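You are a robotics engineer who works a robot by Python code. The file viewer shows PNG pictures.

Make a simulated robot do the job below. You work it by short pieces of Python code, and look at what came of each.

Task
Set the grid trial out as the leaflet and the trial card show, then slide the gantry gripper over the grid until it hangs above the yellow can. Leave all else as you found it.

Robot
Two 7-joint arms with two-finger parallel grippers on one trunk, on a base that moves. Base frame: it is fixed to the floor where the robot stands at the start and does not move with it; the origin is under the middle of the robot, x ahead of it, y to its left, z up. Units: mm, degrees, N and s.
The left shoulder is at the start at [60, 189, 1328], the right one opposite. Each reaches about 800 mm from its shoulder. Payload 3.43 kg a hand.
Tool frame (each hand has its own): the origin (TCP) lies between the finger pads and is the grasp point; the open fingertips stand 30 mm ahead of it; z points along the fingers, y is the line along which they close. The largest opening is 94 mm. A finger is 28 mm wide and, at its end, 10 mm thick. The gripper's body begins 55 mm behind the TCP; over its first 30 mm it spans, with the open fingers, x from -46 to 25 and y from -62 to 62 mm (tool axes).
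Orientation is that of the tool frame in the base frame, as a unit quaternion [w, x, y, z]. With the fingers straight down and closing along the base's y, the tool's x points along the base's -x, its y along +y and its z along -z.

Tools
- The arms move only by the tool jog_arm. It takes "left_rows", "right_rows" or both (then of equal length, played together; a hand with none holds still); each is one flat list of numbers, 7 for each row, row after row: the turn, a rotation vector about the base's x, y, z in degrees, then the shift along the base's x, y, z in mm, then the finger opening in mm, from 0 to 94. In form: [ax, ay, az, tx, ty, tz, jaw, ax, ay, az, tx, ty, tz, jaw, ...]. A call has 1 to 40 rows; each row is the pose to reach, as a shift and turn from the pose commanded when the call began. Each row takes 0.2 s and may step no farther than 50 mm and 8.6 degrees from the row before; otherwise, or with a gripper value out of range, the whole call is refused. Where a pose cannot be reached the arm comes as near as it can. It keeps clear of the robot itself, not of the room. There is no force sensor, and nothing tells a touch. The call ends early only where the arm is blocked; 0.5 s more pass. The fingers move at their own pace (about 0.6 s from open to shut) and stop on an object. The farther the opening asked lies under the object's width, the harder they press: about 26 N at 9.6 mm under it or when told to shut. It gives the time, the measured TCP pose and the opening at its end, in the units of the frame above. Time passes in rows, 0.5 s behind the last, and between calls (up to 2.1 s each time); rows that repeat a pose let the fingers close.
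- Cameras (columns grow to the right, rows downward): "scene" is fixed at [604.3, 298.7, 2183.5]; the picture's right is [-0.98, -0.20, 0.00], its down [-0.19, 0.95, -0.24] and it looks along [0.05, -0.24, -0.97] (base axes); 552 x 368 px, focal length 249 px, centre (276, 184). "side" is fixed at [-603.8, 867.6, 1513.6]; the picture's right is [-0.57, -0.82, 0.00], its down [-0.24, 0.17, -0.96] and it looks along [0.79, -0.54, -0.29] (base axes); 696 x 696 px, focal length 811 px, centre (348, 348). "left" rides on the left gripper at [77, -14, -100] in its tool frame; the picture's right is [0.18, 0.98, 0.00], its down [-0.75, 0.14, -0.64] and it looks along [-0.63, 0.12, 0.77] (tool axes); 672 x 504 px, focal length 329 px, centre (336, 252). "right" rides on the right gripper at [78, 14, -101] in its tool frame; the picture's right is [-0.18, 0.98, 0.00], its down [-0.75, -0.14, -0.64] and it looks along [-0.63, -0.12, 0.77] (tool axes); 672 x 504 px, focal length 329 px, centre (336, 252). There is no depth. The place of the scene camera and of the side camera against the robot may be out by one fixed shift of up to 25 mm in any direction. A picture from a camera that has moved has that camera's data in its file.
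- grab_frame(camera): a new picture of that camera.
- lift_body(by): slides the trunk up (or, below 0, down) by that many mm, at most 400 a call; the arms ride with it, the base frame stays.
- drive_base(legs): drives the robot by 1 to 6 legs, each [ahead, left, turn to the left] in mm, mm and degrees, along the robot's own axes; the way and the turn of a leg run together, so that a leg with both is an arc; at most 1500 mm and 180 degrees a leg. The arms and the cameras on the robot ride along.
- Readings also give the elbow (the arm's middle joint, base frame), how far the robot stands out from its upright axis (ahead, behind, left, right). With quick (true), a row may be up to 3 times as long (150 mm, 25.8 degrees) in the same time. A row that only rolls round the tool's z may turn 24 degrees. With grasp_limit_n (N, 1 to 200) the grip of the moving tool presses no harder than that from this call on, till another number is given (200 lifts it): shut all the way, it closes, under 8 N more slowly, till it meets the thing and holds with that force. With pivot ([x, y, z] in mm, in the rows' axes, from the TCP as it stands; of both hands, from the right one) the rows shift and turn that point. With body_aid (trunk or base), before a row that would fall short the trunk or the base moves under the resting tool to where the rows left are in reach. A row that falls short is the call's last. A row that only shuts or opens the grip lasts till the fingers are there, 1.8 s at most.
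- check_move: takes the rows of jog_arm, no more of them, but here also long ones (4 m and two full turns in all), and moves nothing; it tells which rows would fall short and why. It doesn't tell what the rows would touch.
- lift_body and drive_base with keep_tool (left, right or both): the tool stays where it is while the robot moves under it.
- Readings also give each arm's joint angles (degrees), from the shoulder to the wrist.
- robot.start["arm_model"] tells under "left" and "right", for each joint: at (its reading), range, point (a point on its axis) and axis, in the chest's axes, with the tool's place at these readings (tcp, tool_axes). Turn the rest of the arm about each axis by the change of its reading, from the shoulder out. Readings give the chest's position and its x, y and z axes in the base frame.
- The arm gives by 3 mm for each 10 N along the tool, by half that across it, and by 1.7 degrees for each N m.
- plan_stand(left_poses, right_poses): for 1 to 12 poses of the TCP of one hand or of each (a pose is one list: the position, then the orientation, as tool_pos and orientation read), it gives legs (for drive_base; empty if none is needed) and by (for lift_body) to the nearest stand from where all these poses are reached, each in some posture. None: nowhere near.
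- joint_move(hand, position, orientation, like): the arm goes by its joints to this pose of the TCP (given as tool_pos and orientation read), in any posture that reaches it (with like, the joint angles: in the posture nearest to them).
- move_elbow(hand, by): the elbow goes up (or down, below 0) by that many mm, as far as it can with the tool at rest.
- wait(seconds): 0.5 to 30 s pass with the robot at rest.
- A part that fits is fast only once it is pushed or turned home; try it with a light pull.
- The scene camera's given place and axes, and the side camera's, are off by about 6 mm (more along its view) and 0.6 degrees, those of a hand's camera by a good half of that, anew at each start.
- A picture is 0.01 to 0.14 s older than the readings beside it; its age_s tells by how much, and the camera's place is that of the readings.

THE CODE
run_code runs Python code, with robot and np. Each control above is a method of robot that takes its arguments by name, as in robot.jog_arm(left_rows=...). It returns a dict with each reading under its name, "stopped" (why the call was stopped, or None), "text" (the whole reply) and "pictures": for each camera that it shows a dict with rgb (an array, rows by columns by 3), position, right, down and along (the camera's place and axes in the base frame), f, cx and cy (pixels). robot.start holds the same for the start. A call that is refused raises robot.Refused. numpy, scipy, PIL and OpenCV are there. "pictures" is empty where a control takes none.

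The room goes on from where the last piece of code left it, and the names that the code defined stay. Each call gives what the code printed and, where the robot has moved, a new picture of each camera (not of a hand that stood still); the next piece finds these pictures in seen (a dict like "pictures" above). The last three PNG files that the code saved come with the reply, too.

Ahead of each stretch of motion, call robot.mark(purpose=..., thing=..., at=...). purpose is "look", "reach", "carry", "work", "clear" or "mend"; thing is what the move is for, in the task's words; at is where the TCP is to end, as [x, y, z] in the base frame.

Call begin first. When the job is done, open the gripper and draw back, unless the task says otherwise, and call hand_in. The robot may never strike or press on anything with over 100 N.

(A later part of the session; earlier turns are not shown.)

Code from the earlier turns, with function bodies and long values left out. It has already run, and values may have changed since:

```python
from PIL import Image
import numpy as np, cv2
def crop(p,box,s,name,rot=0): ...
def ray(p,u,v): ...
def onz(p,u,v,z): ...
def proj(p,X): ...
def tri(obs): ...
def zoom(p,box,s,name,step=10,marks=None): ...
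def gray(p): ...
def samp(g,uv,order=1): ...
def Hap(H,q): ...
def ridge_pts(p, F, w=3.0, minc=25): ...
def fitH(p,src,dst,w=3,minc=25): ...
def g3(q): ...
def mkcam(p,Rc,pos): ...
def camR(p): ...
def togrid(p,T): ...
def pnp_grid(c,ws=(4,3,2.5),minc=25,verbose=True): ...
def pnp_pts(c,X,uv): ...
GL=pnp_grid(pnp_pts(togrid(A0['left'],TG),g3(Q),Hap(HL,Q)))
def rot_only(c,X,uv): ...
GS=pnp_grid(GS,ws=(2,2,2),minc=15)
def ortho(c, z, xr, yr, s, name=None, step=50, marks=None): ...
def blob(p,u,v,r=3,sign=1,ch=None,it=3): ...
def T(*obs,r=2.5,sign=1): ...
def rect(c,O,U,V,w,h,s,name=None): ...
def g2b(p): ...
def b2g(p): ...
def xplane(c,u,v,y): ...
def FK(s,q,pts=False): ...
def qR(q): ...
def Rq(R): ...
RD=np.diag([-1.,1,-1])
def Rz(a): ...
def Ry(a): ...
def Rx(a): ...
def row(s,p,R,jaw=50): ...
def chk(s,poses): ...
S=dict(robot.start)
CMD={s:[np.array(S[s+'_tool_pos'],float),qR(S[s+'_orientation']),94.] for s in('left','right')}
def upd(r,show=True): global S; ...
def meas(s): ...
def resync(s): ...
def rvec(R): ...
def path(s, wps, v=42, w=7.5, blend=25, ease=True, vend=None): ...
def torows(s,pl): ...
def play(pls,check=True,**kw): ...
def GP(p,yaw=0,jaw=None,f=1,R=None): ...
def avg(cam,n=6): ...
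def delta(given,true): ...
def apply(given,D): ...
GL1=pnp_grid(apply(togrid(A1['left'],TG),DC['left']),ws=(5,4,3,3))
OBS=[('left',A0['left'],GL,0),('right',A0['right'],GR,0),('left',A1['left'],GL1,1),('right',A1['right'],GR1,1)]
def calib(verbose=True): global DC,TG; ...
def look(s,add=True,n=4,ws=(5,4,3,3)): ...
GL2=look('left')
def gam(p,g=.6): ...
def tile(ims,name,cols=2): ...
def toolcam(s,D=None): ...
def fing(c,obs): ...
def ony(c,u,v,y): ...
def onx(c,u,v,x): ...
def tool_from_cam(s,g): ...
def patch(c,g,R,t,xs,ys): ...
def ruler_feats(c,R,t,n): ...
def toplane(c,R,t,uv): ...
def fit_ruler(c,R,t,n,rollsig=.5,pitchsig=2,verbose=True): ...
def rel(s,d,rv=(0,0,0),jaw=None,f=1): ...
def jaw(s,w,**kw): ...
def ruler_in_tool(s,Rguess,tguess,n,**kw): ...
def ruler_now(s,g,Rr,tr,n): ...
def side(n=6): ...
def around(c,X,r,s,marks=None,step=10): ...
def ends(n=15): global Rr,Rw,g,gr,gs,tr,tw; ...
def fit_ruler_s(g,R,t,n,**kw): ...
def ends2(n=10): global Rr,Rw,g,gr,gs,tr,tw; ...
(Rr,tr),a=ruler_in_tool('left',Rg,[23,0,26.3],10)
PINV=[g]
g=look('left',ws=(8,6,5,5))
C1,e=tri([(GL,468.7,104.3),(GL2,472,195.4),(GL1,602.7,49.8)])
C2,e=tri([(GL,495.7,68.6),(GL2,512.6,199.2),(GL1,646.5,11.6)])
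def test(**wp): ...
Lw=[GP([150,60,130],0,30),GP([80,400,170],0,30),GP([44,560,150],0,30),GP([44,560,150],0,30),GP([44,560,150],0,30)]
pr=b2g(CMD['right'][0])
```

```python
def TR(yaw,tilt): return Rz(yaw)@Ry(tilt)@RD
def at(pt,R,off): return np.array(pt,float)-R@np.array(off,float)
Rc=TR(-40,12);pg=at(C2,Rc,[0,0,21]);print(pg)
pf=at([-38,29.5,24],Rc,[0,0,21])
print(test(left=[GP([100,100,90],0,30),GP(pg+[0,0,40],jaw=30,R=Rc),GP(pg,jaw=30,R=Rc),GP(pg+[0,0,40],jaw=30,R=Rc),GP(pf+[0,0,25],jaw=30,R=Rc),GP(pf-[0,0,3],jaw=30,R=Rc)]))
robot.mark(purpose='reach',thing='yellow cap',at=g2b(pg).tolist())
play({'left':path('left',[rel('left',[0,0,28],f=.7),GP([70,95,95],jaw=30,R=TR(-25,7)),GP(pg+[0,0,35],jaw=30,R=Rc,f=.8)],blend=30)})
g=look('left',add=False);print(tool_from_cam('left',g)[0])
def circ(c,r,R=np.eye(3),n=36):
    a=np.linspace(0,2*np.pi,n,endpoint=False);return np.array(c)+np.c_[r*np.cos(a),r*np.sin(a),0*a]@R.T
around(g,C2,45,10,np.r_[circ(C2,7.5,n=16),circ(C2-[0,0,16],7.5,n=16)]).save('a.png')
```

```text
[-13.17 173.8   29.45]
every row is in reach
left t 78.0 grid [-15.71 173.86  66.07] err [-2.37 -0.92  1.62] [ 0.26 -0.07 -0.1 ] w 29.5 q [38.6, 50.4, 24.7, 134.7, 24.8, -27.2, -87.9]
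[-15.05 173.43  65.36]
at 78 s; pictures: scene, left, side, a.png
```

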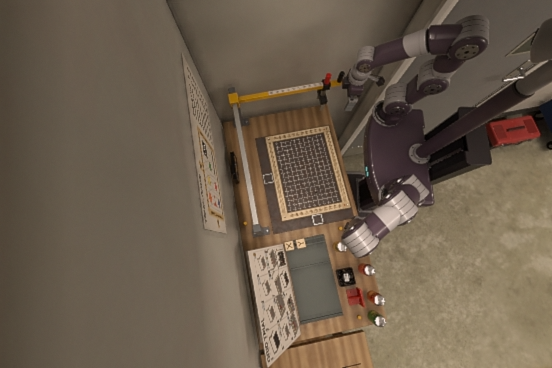

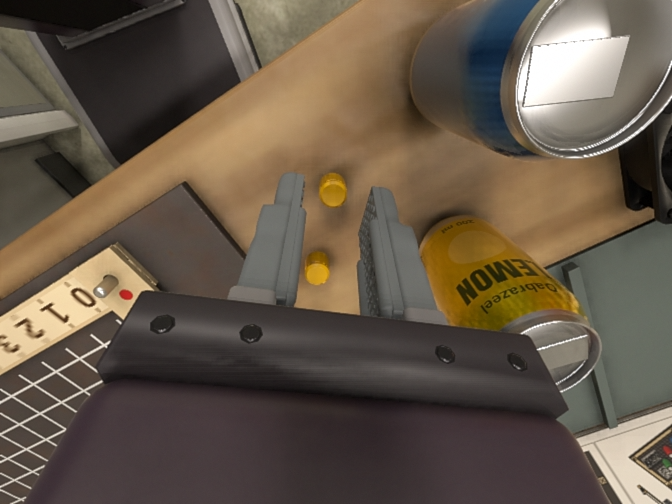

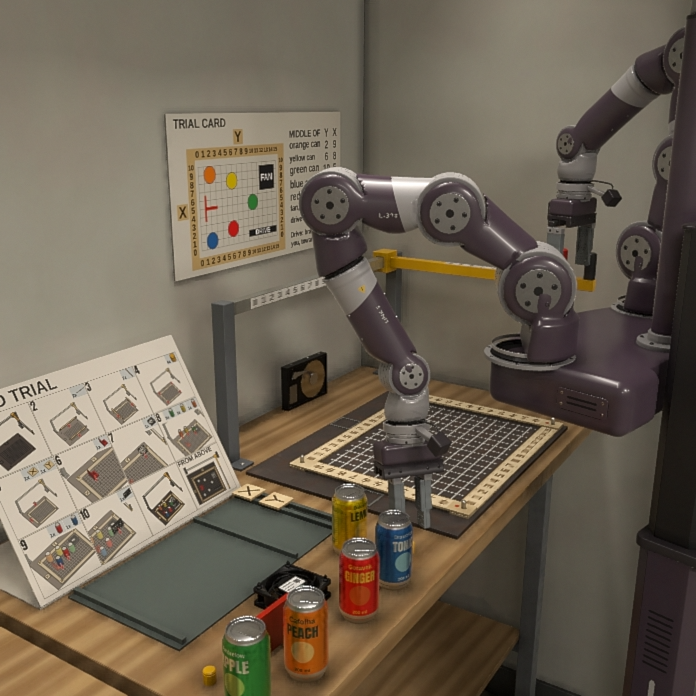

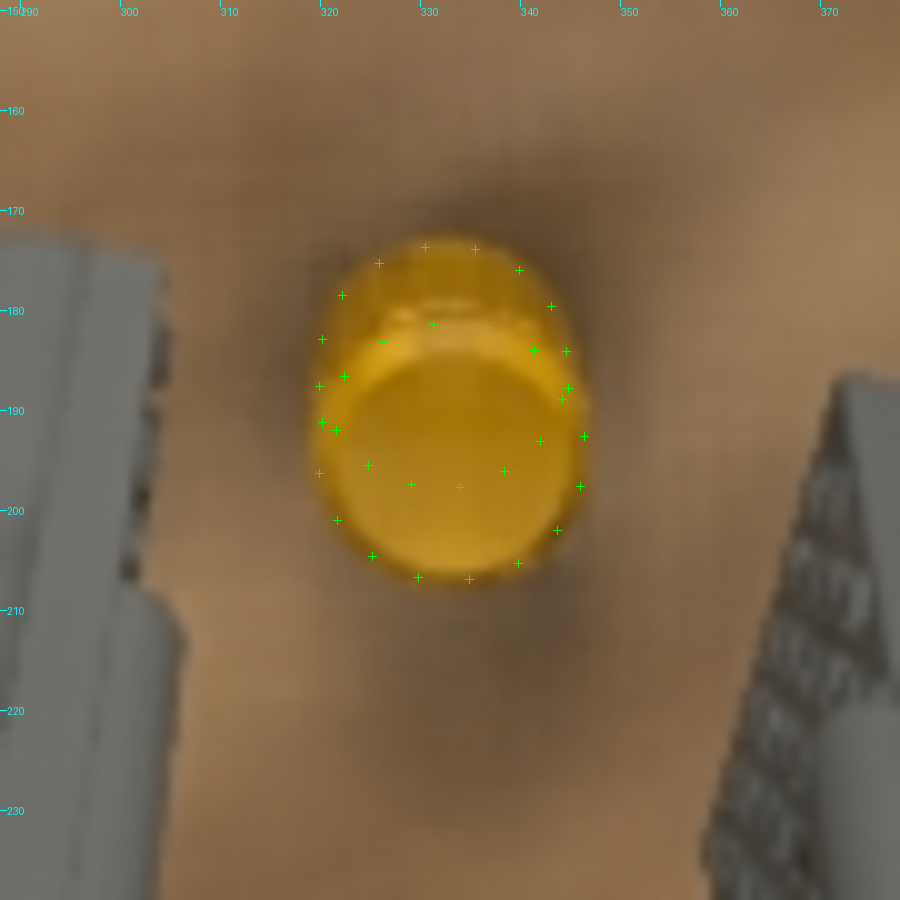

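```python
p,R=tool_from_cam('left',g)
play({'left':path('left',[rel('left',(pg-p)*[1,1,.4],f=.4),rel('left',pg-p,f=.4)])})
g0=look('left',add=False);p0,R0=tool_from_cam('left',g0);print(p0,R0.T@(C2-p0))
jaw('left',0)
g=look('left',add=False)
tile([around(g0,C2,45,7,np.r_[circ(C2-[0,0,1],8,n=16),circ(C2-[0,0,16.5],8,n=16)]),around(g,C2,45,7,np.r_[circ(C2-[0,0,1],8,n=16),circ(C2-[0,0,16.5],8,n=16)])],'a.png')
```

```text
left t 79.1 grid [-12.15 174.1   30.27] err [-0.76 -0.39  1.73] [ 0.26 -0.07 -0.1 ] w 29.5 q [38.4, 57.1, 26.4, 128.0, 23.4, -28.8, -86.3]
[-12.16 174.28  29.73] [ 0.35 -1.07 21.37]
left t 79.7 grid [-12.8  173.83  30.77] err [-1.26 -0.89  2.23] [ 0.26 -0.07 -0.1 ] w 14.8 q [38.5, 57.0, 26.5, 128.1, 23.3, -28.9, -86.2]
at 80 s; pictures: scene, left, side, a.png
```

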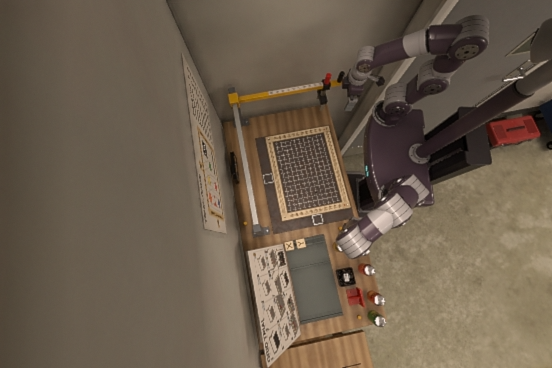

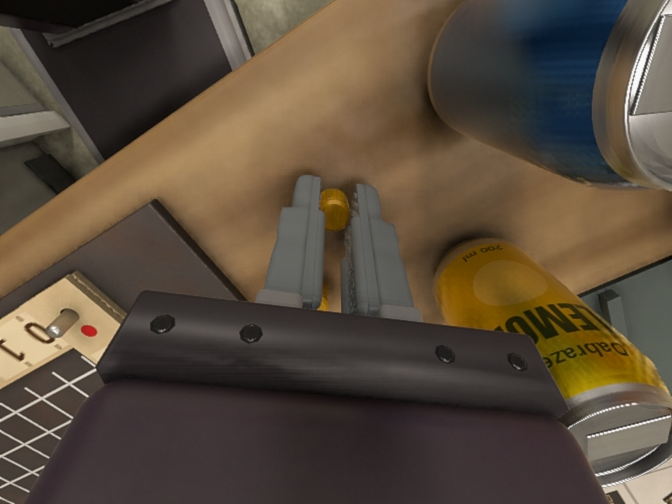

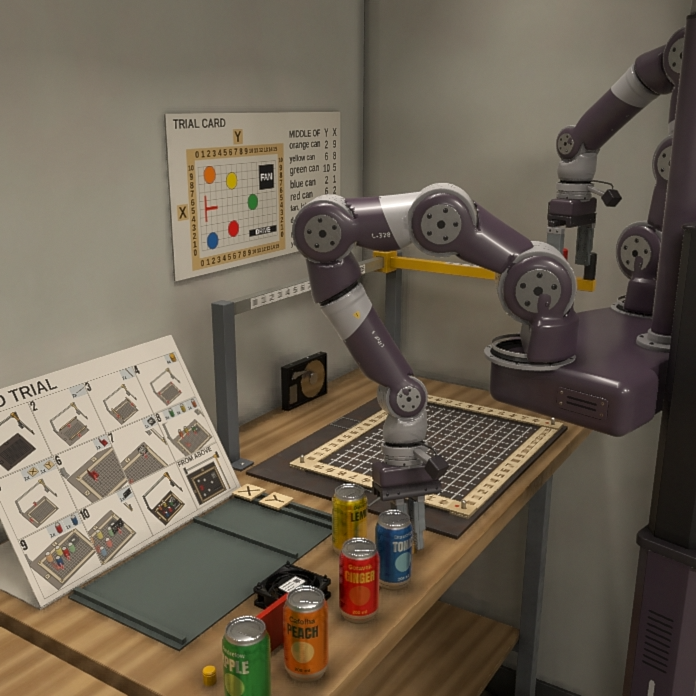

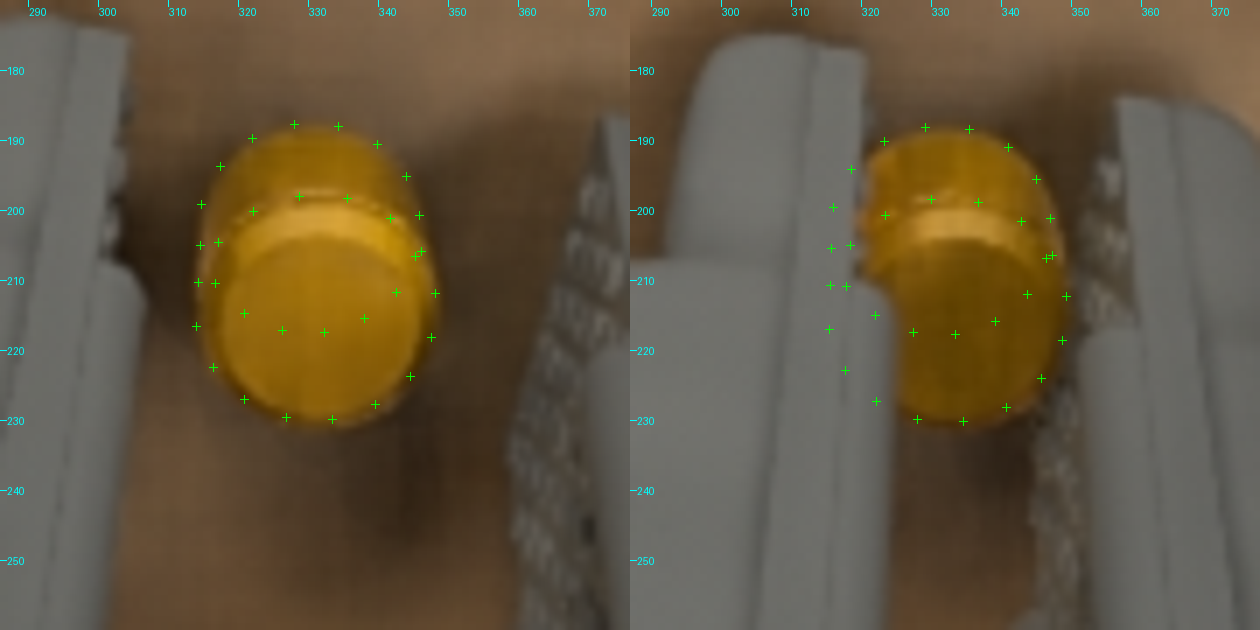

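```python
PIN={'FL':np.array([-37.8,29.4,0]),'BL':np.array([291.8,29.4,0]),'FR':np.array([-37.8,-410.3,0]),'BR':np.array([291.8,-410.3,0])}
capoff=np.array([0,0,21.4]);capax=R0.T@[0,0,1.]
ph=at(PIN['FL']+[0,0,42],Rc,capoff)
robot.mark(purpose='carry',thing='yellow cap',at=g2b(ph-[0,0,18]).tolist())
play({'left':path('left',[rel('left',[0,0,25],f=.5),GP([-22,120,80],jaw=0,R=Rc),GP(ph+[2,10,12],jaw=0,R=Rc),GP(ph,jaw=0,R=Rc,f=.5)],blend=25)})
g=look('left',ws=(6,5,4,4));gs=side()
def capview(s,g,pin,gs=None):
    p,R=tool_from_cam(s,g);top=p+R@capoff;ax=R@capax;bot=top-16*ax;print('tool',p,'cap top',top,'bottom',bot,'off',(bot-pin)[:2],'ax',ax*57.3)
    ims=[around(g,(top+bot)/2-[0,0,6],48,6.5,np.r_[circ(top-ax,8,n=16),circ(bot,8,n=16),circ(pin+[0,0,8],3.7,n=12)])]
    if gs is not None: ims.append(around(gs,(top+bot)/2-[0,0,6],16,19.5,np.r_[circ(bot,8,n=12),circ(pin+[0,0,8],3.7,n=8)]))
    tile(ims,'a.png');return top,bot,ax
top,bot,ax=capview('left',g,PIN['FL'],gs)
```

```text
left t 81.8 grid [-35.13  29.27  64.97] err [-1.74  2.23  2.04] [ 0.26 -0.07 -0.1 ] w 14.8 q [-12.0, 42.1, 40.9, 128.9, 9.8, -20.6, -24.3]
pnp 20 0.014 0.055 [-92.21  56.4  184.56]
shift [-0.77  0.89  0.42] [0.11 0.1  0.03]
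tool [-36.22  29.13  63.59] cap top [-39.59  32.08  42.67] bottom [-39.56  32.11  26.67] off [-1.76  2.71] ax [-0.1 -0.1 57.3]
at 82 s; pictures: scene, left, side, a.png
```

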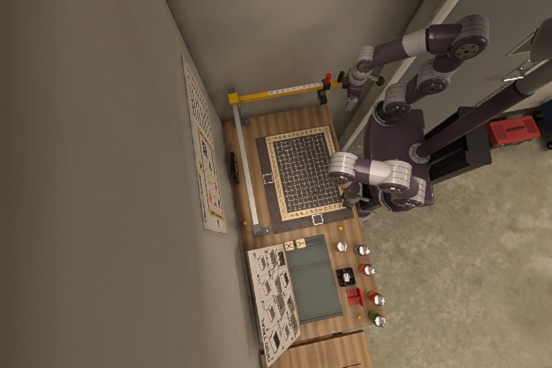

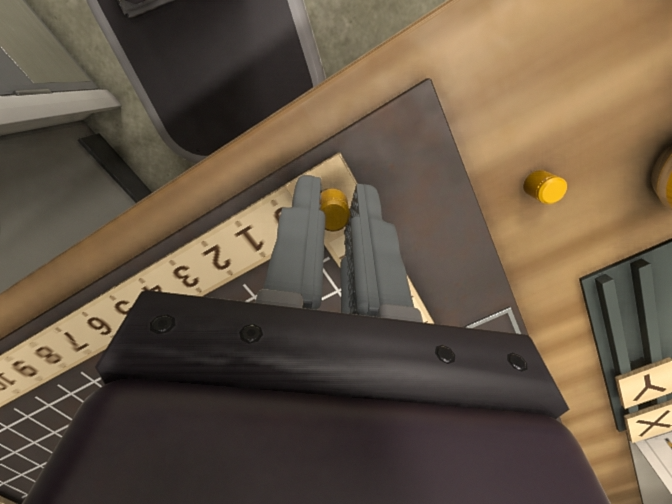

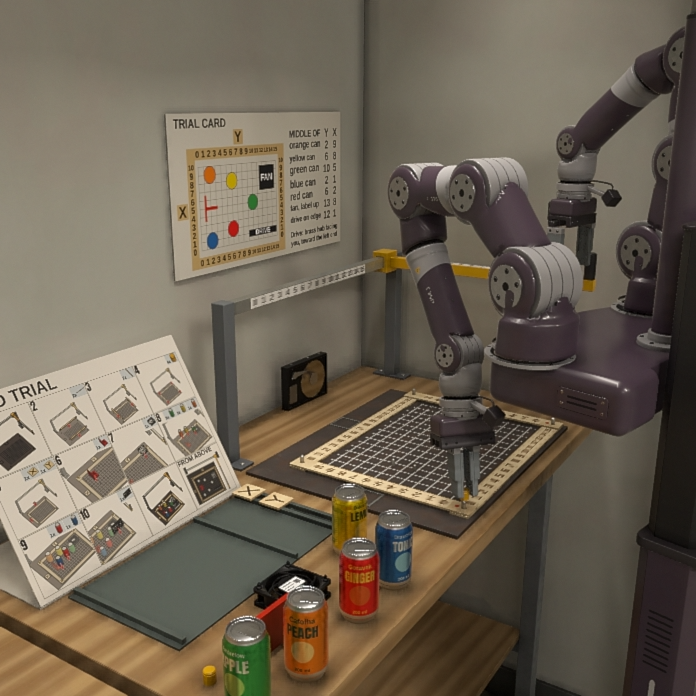

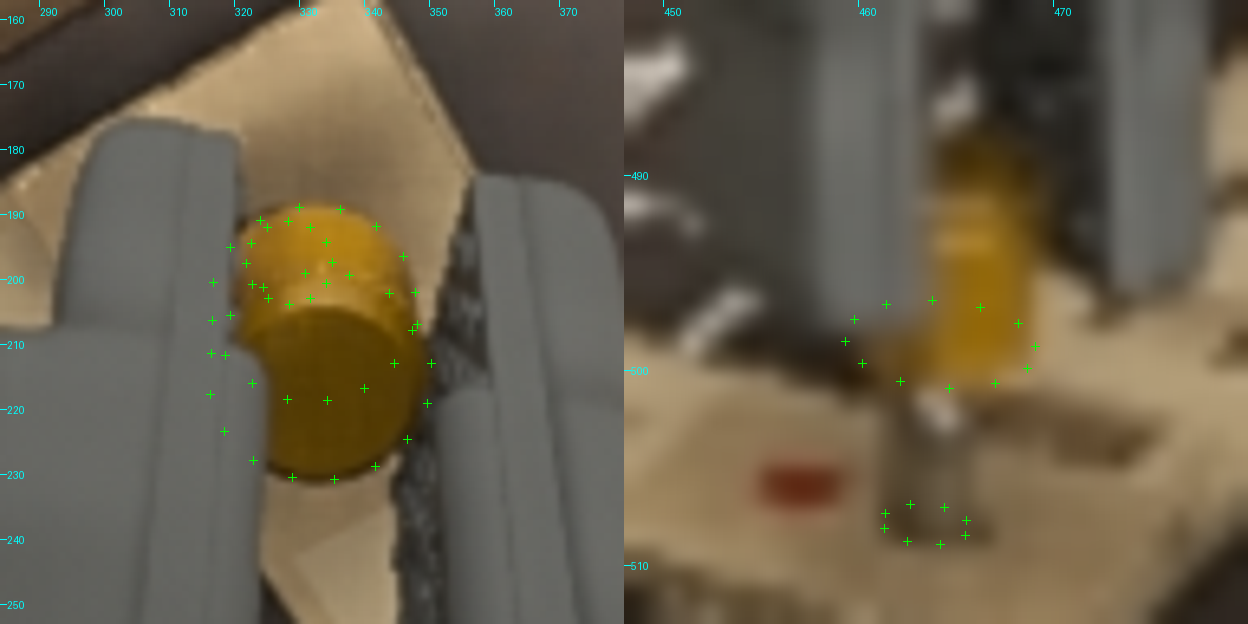

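```python
OBS.pop()
F,E=ruler_feats(g,np.eye(3),np.array([-37.7,-190.3,4]),15)
print(np.c_[F[:,:2],toplane(g,np.eye(3),np.array([-37.7,-190.3,4]),F[:,2:])[:,:2]-F[:,:2]*[12.2,1]])
ortho(g,8,(-75,10),(-30,125),7,'a.png',10,marks=[(-54.8,46.4),(-54.8,12.4),(24.1,142),(-20.8,46.4)])
```

```text
[[ -1.   190.5    0.07   0.22]
 [ -1.   165.1    0.11   0.18]
 [ -1.   139.7    0.09   0.18]
 [  1.   139.7    0.21   0.17]
 [ -1.   114.3    0.16   0.16]
 [ -1.    88.9    0.06   0.17]
 [ -1.    63.5    0.09   0.13]
 [ -1.    38.1    0.11   0.18]
 [ -1.    12.7    0.08   0.19]
 [  1.    12.7    0.64   0.32]
 [ -1.   -12.7   -0.05   0.43]
 [  1.   -12.7    0.66   0.17]
 [  1.   -38.1    0.42   0.17]
 [  1.   -63.5    0.62   0.21]]
at 82 s; pictures: a.png
```

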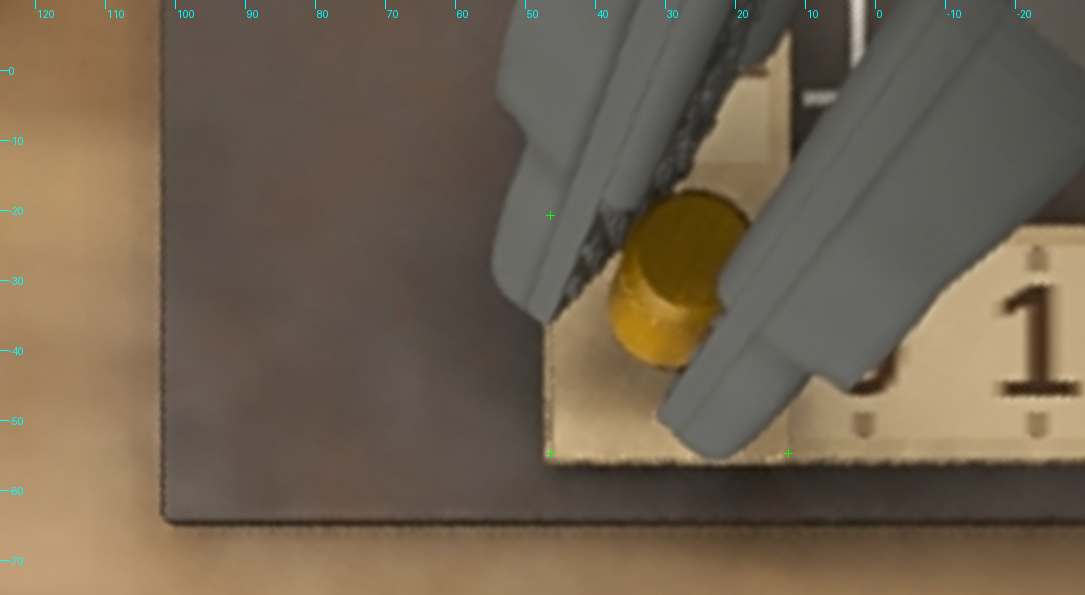

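```python
robot.mark(purpose='work',thing='yellow cap',at=g2b(ph-[0,0,18]).tolist())
play({'left':path('left',[rel('left',[1.95,-2.5,-2.5],f=.08),rel('left',[1.95,-2.5,-13],f=.13)])})
def lookp(s,ws=(6,5,4,4)):
    g=look(s,ws=ws);OBS.pop();return g
g=lookp('left');gs=side();top,bot,ax=capview('left',g,PIN['FL'],gs)
```

```text
left t 83.1 grid [-31.7   24.79  50.77] err [0.39 0.98 0.84] [ 0.29  0.15 -0.09] w 14.8 q [-13.1, 44.7, 41.2, 125.8, 9.5, -20.3, -23.0]
pnp 18 0.009 0.031 [-89.68  52.28 171.14]
shift [ 0.88 -0.34 -0.43] [ 0.   -0.09 -0.  ]
tool [-33.8   25.25  50.06] cap top [-37.19  28.26  29.15] bottom [-37.18  28.32  13.15] off [ 0.62 -1.08] ax [-0.05 -0.23 57.3 ]
at 83 s; pictures: scene, left, side, a.png
```

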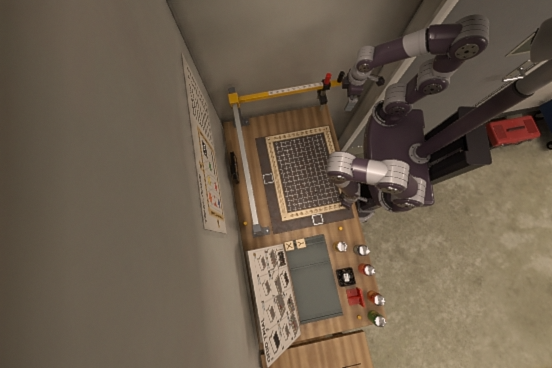

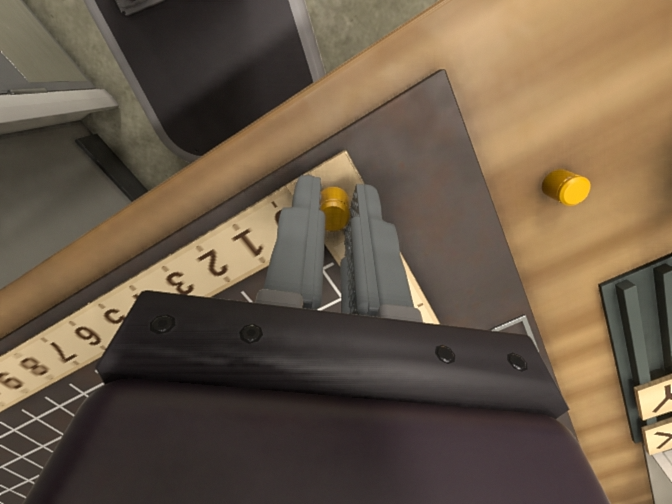

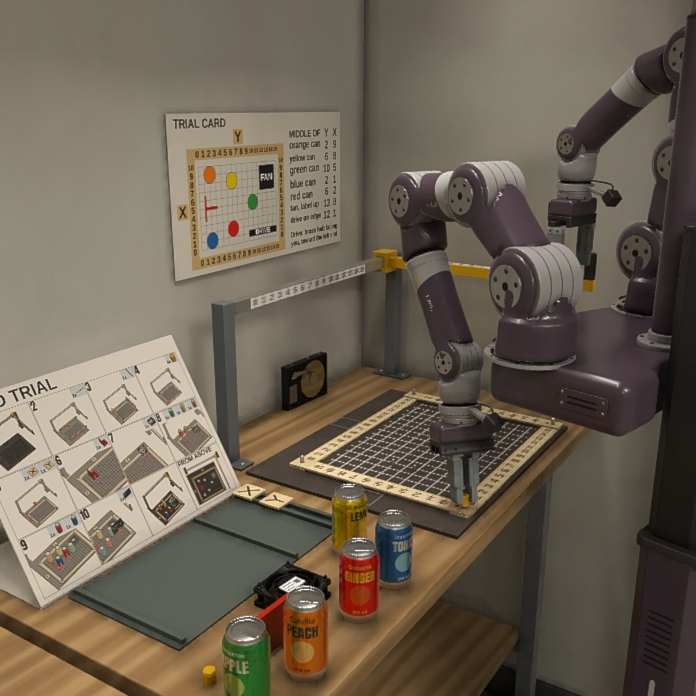

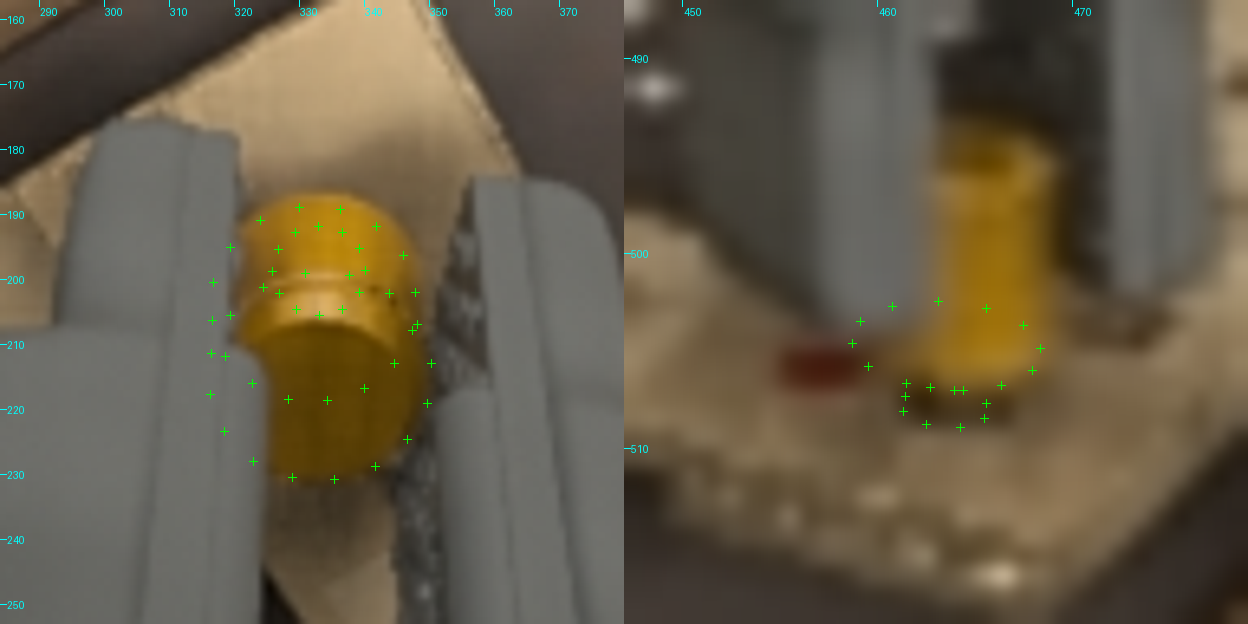

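```python
play({'left':path('left',[rel('left',[-.7,1.0,-1.5],f=.05),rel('left',[-.7,1.0,-8],f=.1)])})
g=lookp('left');gs=side();top,bot,ax=capview('left',g,PIN['FL'],gs)
```

```text
left t 84.4 grid [-32.37  26.05  46.27] err [0.32 1.23 4.34] [ 0.39  0.02 -0.11] w 14.8 q [-13.1, 45.7, 41.6, 124.8, 9.3, -20.7, -22.8]
pnp 16 0.022 0.074 [-89.93  52.55 166.49]
shift [ 1.22 -0.77  0.13] [ 0.12 -0.04  0.01]
tool [-33.98  25.47  45.46] cap top [-37.35  28.47  24.54] bottom [-37.33  28.52   8.54] off [ 0.47 -0.88] ax [-0.09 -0.2  57.3 ]
at 84 s; pictures: scene, left, side, a.png
```

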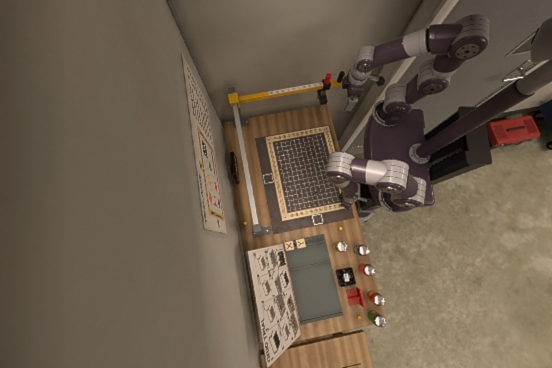

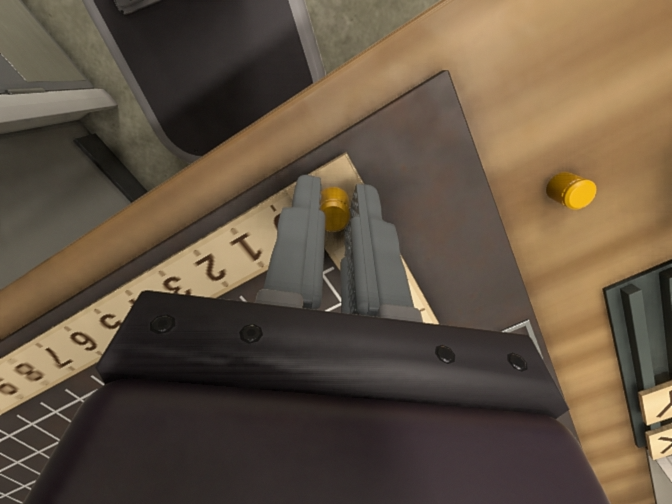

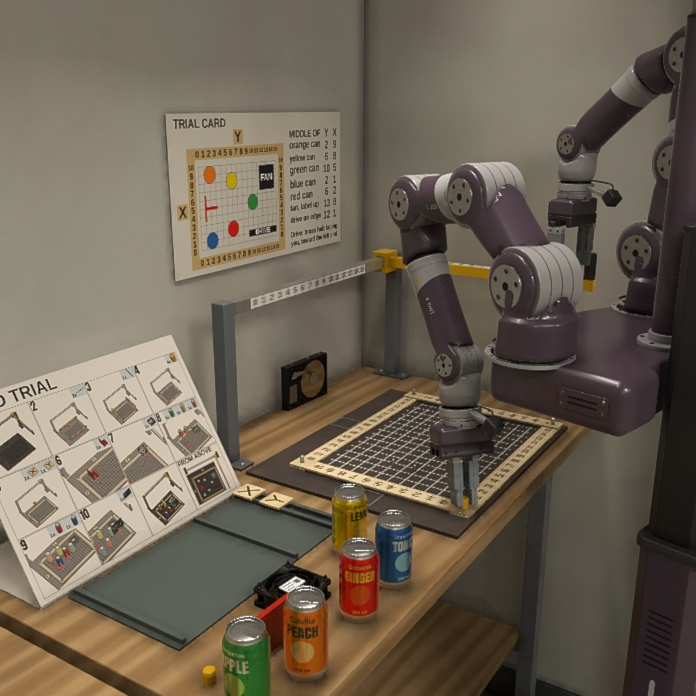

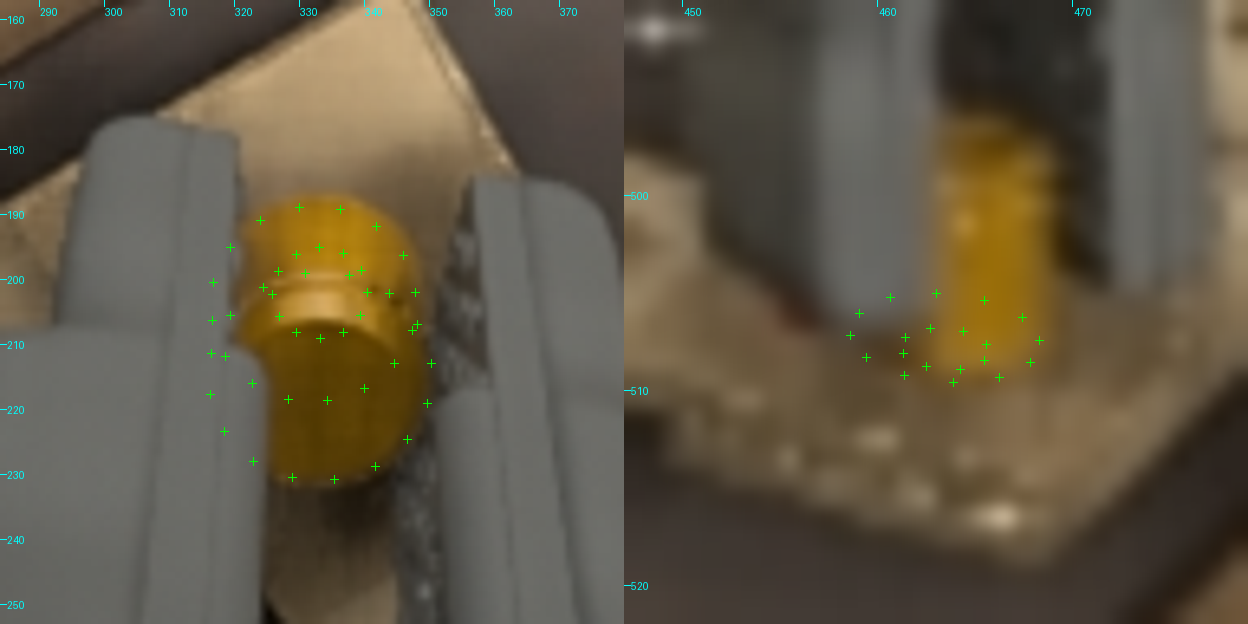

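```python
play({'left':path('left',[rel('left',[-.6,.7,-2.5],f=.05)])})
g=lookp('left');gs=side();top,bot,ax=capview('left',g,PIN['FL'],gs);Image.open('a.png').save('b.png')
play({'left':path('left',[rel('left',[.5,-.6,7.5],f=.1)])})
g=lookp('left');gs=side();top,bot,ax=capview('left',g,PIN['FL'],gs)
```

```text
left t 85.3 grid [-34.29  25.88  45.87] err [-0.55 -0.09  6.44] [ 0.39  0.02 -0.11] w 14.8 q [-12.9, 45.9, 41.8, 124.6, 9.3, -20.9, -23.0]
pnp 15 0.03 0.093 [-90.37  53.24 165.31]
shift [ 0.46 -0.05  0.25] [ 0.04 -0.27 -0.07]
tool [-34.    26.09  44.49] cap top [-37.29  29.09  23.56] bottom [-37.21  29.15   7.56] off [ 0.59 -0.25] ax [-0.3 -0.2 57.3]
left t 86.5 grid [-33.15  26.27  48.17] err [-0.35  1.07  1.24] [-0.08 -0.02 -0.06] w 14.8 q [-12.4, 45.2, 41.7, 125.2, 8.8, -20.7, -23.1]
pnp 18 0.021 0.042 [-89.83  53.64 168.09]
shift [ 0.44  0.56 -0.67] [ 0.02 -0.06  0.  ]
tool [-33.98  25.98  47.14] cap top [-37.38  28.87  26.21] bottom [-37.37  28.85  10.21] off [ 0.43 -0.55] ax [-0.03  0.08 57.3 ]
at 87 s; pictures: scene, side, b.png, a.png
```

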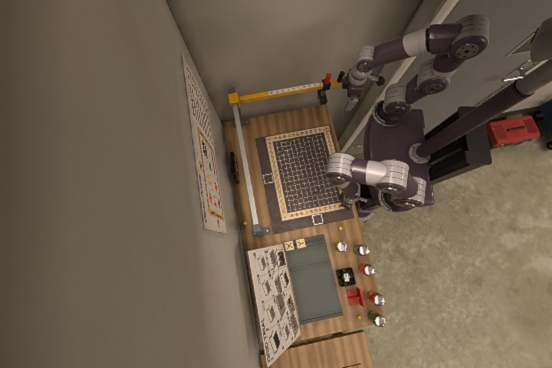

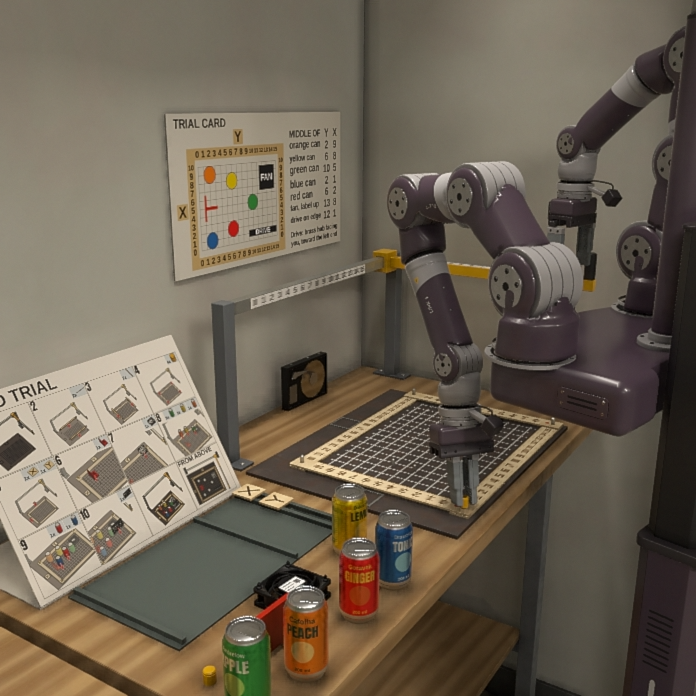

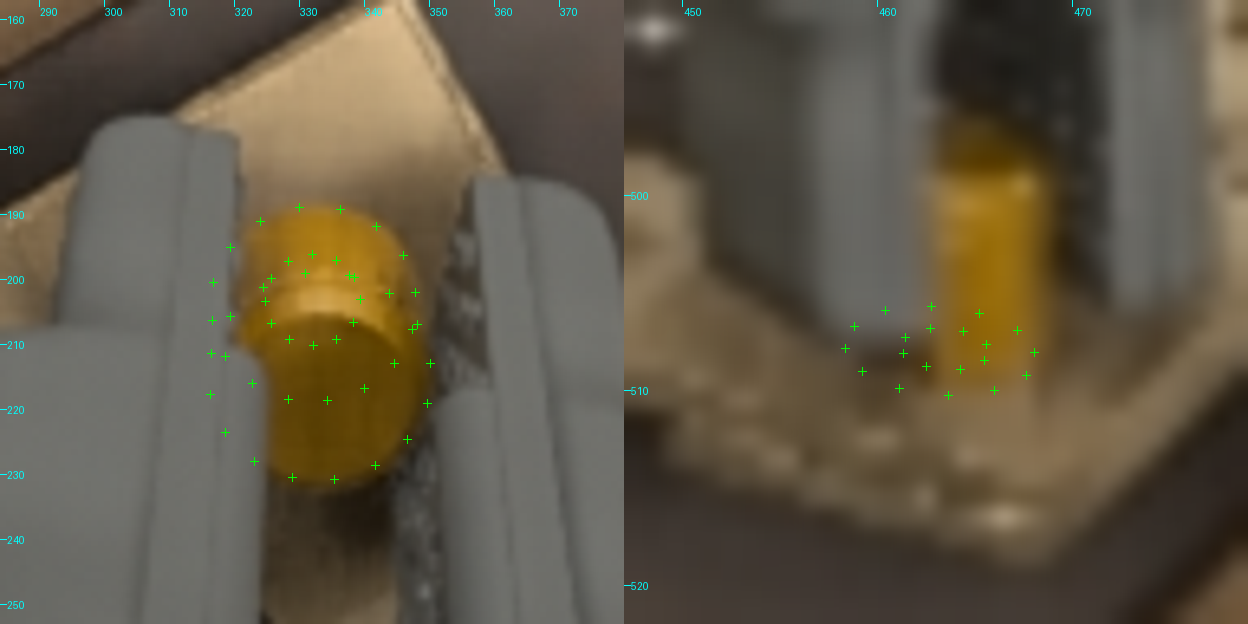

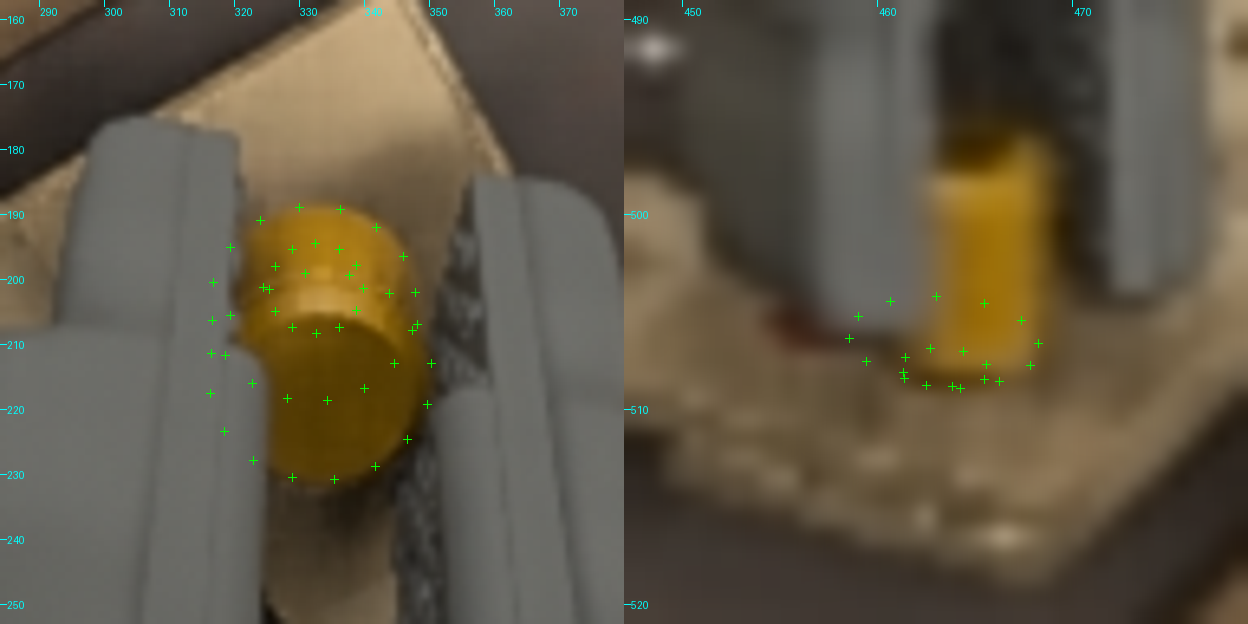

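```python
robot.mark(purpose='work',thing='yellow cap',at=g2b(ph-[0,0,18]).tolist())
play({'left':path('left',[rel('left',[-.2,.3,14],f=.25)])})
g=lookp('left');top,bot,ax=capview('left',g,PIN['FL'])
d=PIN['FL']+[0,0,8]-bot-tool_from_cam('left',g)[1]@[-.2,-.2,0];print(d)
play({'left':path('left',[rel('left',d,f=.15),rel('left',d-[0,0,8.5],f=.1)])})
g=lookp('left');gs=side();top,bot,ax=capview('left',g,PIN['FL'],gs)
```

```text
left t 88.1 grid [-34.37  25.15  61.87] err [-0.75 -0.62  0.94] [-0.1  -0.14 -0.06] w 14.8 q [-12.6, 42.5, 40.9, 127.7, 9.0, -19.8, -23.1]
pnp 20 0.009 0.035 [-89.66  52.78 181.26]
shift [0.42 0.52 0.22] [0.04 0.02 0.06]
tool [-33.83  24.97  60.34] cap top [-37.24  27.84  39.4 ] bottom [-37.23  27.8   23.4 ] off [ 0.57 -1.6 ] ax [-0.02  0.15 57.3 ]
[ -0.59   1.88 -15.36]
left t 89.9 grid [-32.95  26.73  43.47] err [ 1.23 -0.13  6.4 ] [ 0.05  0.07 -0.07] w 15.1 q [-12.1, 46.3, 42.2, 124.1, 8.9, -21.2, -23.4]
pnp 13 0.017 0.038 [-90.45  54.2  163.05]
shift [ 0.4  -0.33  0.19] [ 0.04 -0.09  0.04]
tool [-34.68  26.6   42.04] cap top [-38.09  29.51  21.12] bottom [-38.09  29.5    5.12] off [-0.29  0.1 ] ax [-0.01  0.03 57.3 ]
at 90 s; pictures: scene, left, side, a.png
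```

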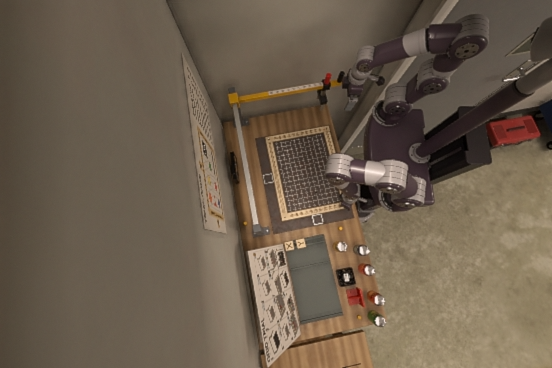

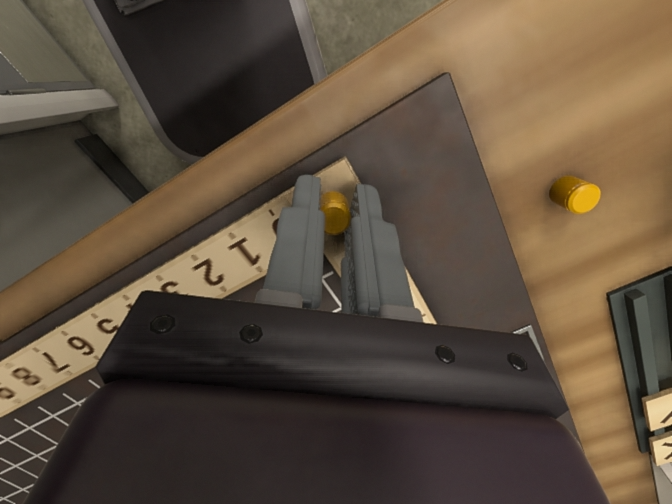

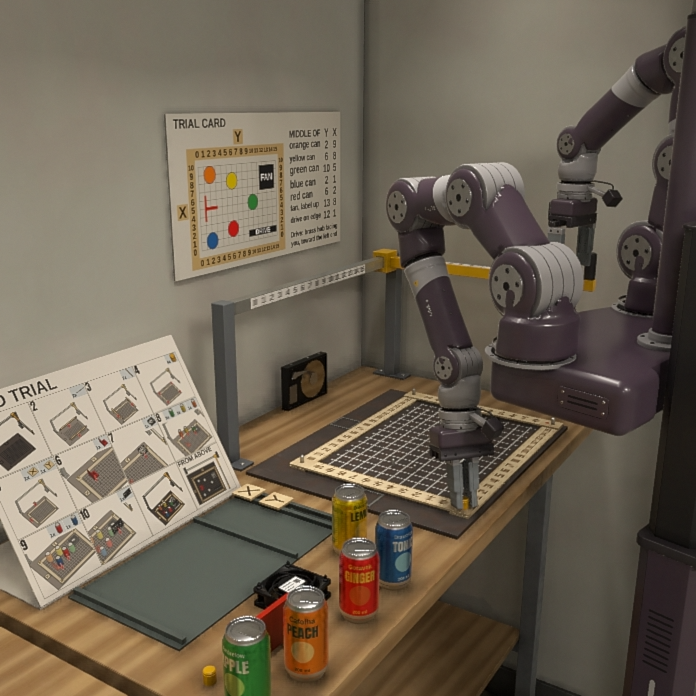

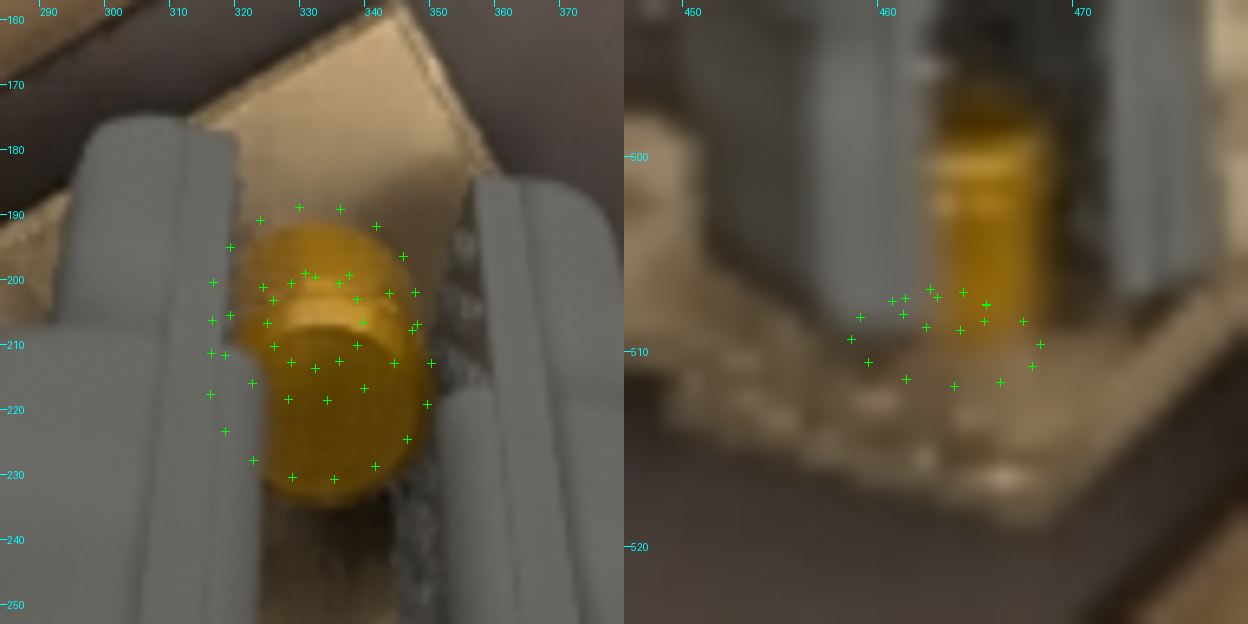

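```python
p,R,j=CMD['left']
play({'left':[(p+[0,0,z],R,0) for z in(2,4,5,5,5,6,7.5,9,10.5,11)]},grasp_limit_n=2)
g=lookp('left');gs=side();top,bot,ax=capview('left',g,PIN['FL'],gs)
```

```text
left t 92.3 grid [-35.55  28.04  47.67] err [-1.67  0.07 -0.4 ] [ 0.16  0.06 -0.08] w 15.5 q [-12.4, 45.0, 42.2, 125.3, 8.9, -21.2, -23.1]
pnp 14 0.014 0.026 [-91.2   54.88 168.28]
shift [-0.35 -0.19 -0.47] [0.03 0.06 0.07]
tool [-35.47  27.28  47.26] cap top [-38.88  30.19  26.34] bottom [-38.88  30.18  10.34] off [-1.08  0.78] ax [ 0.01  0.04 57.3 ]
at 92 s; pictures: scene, left, side, a.png
```

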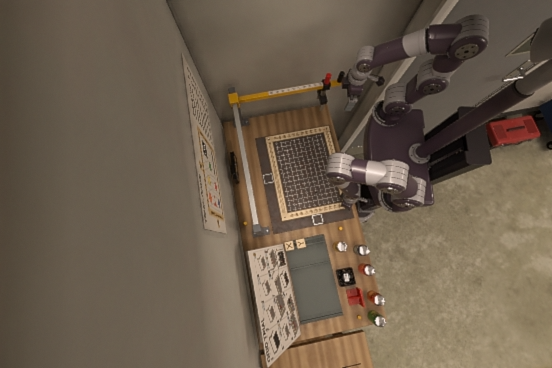

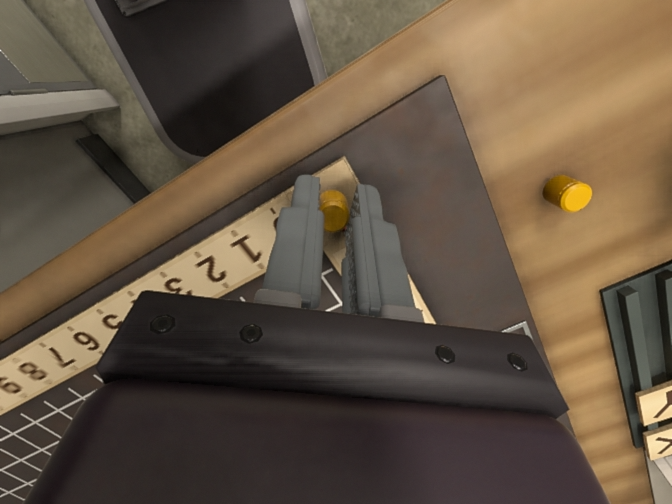

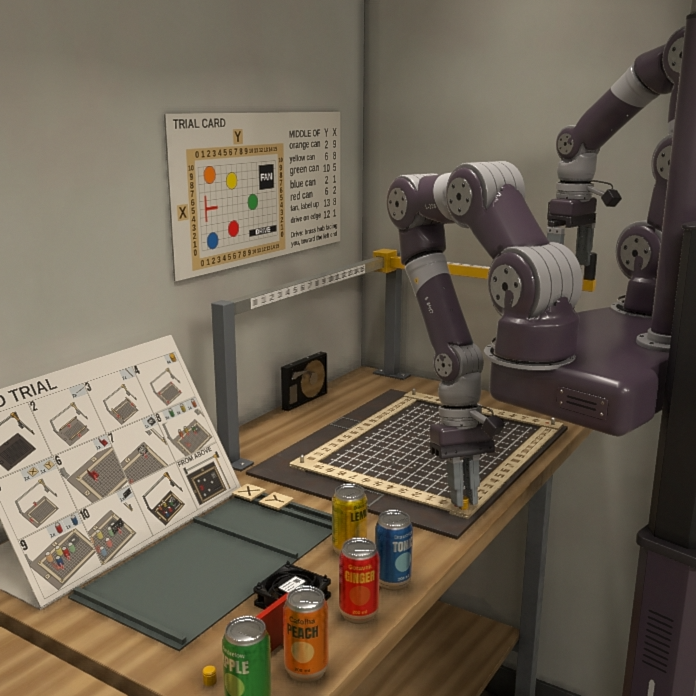

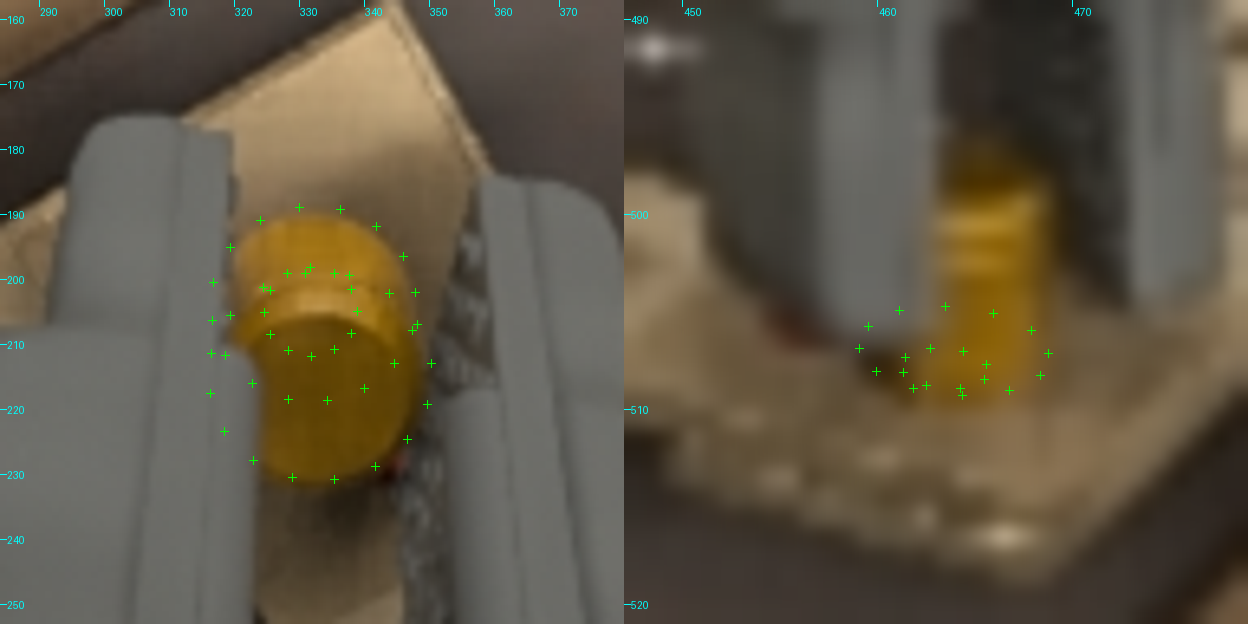

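```python
def seated(g,pin,name='a.png',gs=None):
    ims=[around(g,pin+[0,0,16],40,7,np.r_[circ(pin+[0,0,23],8,n=16),circ(pin+[0,0,8],8,n=16)])]
    if gs is not None: ims.append(around(gs,pin+[0,0,16],14,20,np.r_[circ(pin+[0,0,23],8,n=8),circ(pin+[0,0,8],8,n=8)]))
    tile(ims,name)
seated(g,PIN['FL'],'b.png')
robot.mark(purpose='clear',thing='yellow cap',at=g2b([-30,25,85]).tolist())
jaw('left',28,grasp_limit_n=200)
g=lookp('left');seated(g,PIN['FL'],'a.png',side())
```

```text
left t 92.9 grid [-35.64  26.01  48.37] err [-0.97 -1.83  0.3 ] [ 0.16  0.06 -0.08] w 27.6 q [-12.8, 44.9, 42.2, 125.4, 8.8, -21.0, -22.6]
pnp 17 0.027 0.095 [-92.77  53.24 169.17]
shift [-0.96  0.5  -0.7 ] [ 0.06 -0.21  0.01]
at 93 s; pictures: scene, left, side, b.png, a.png
```

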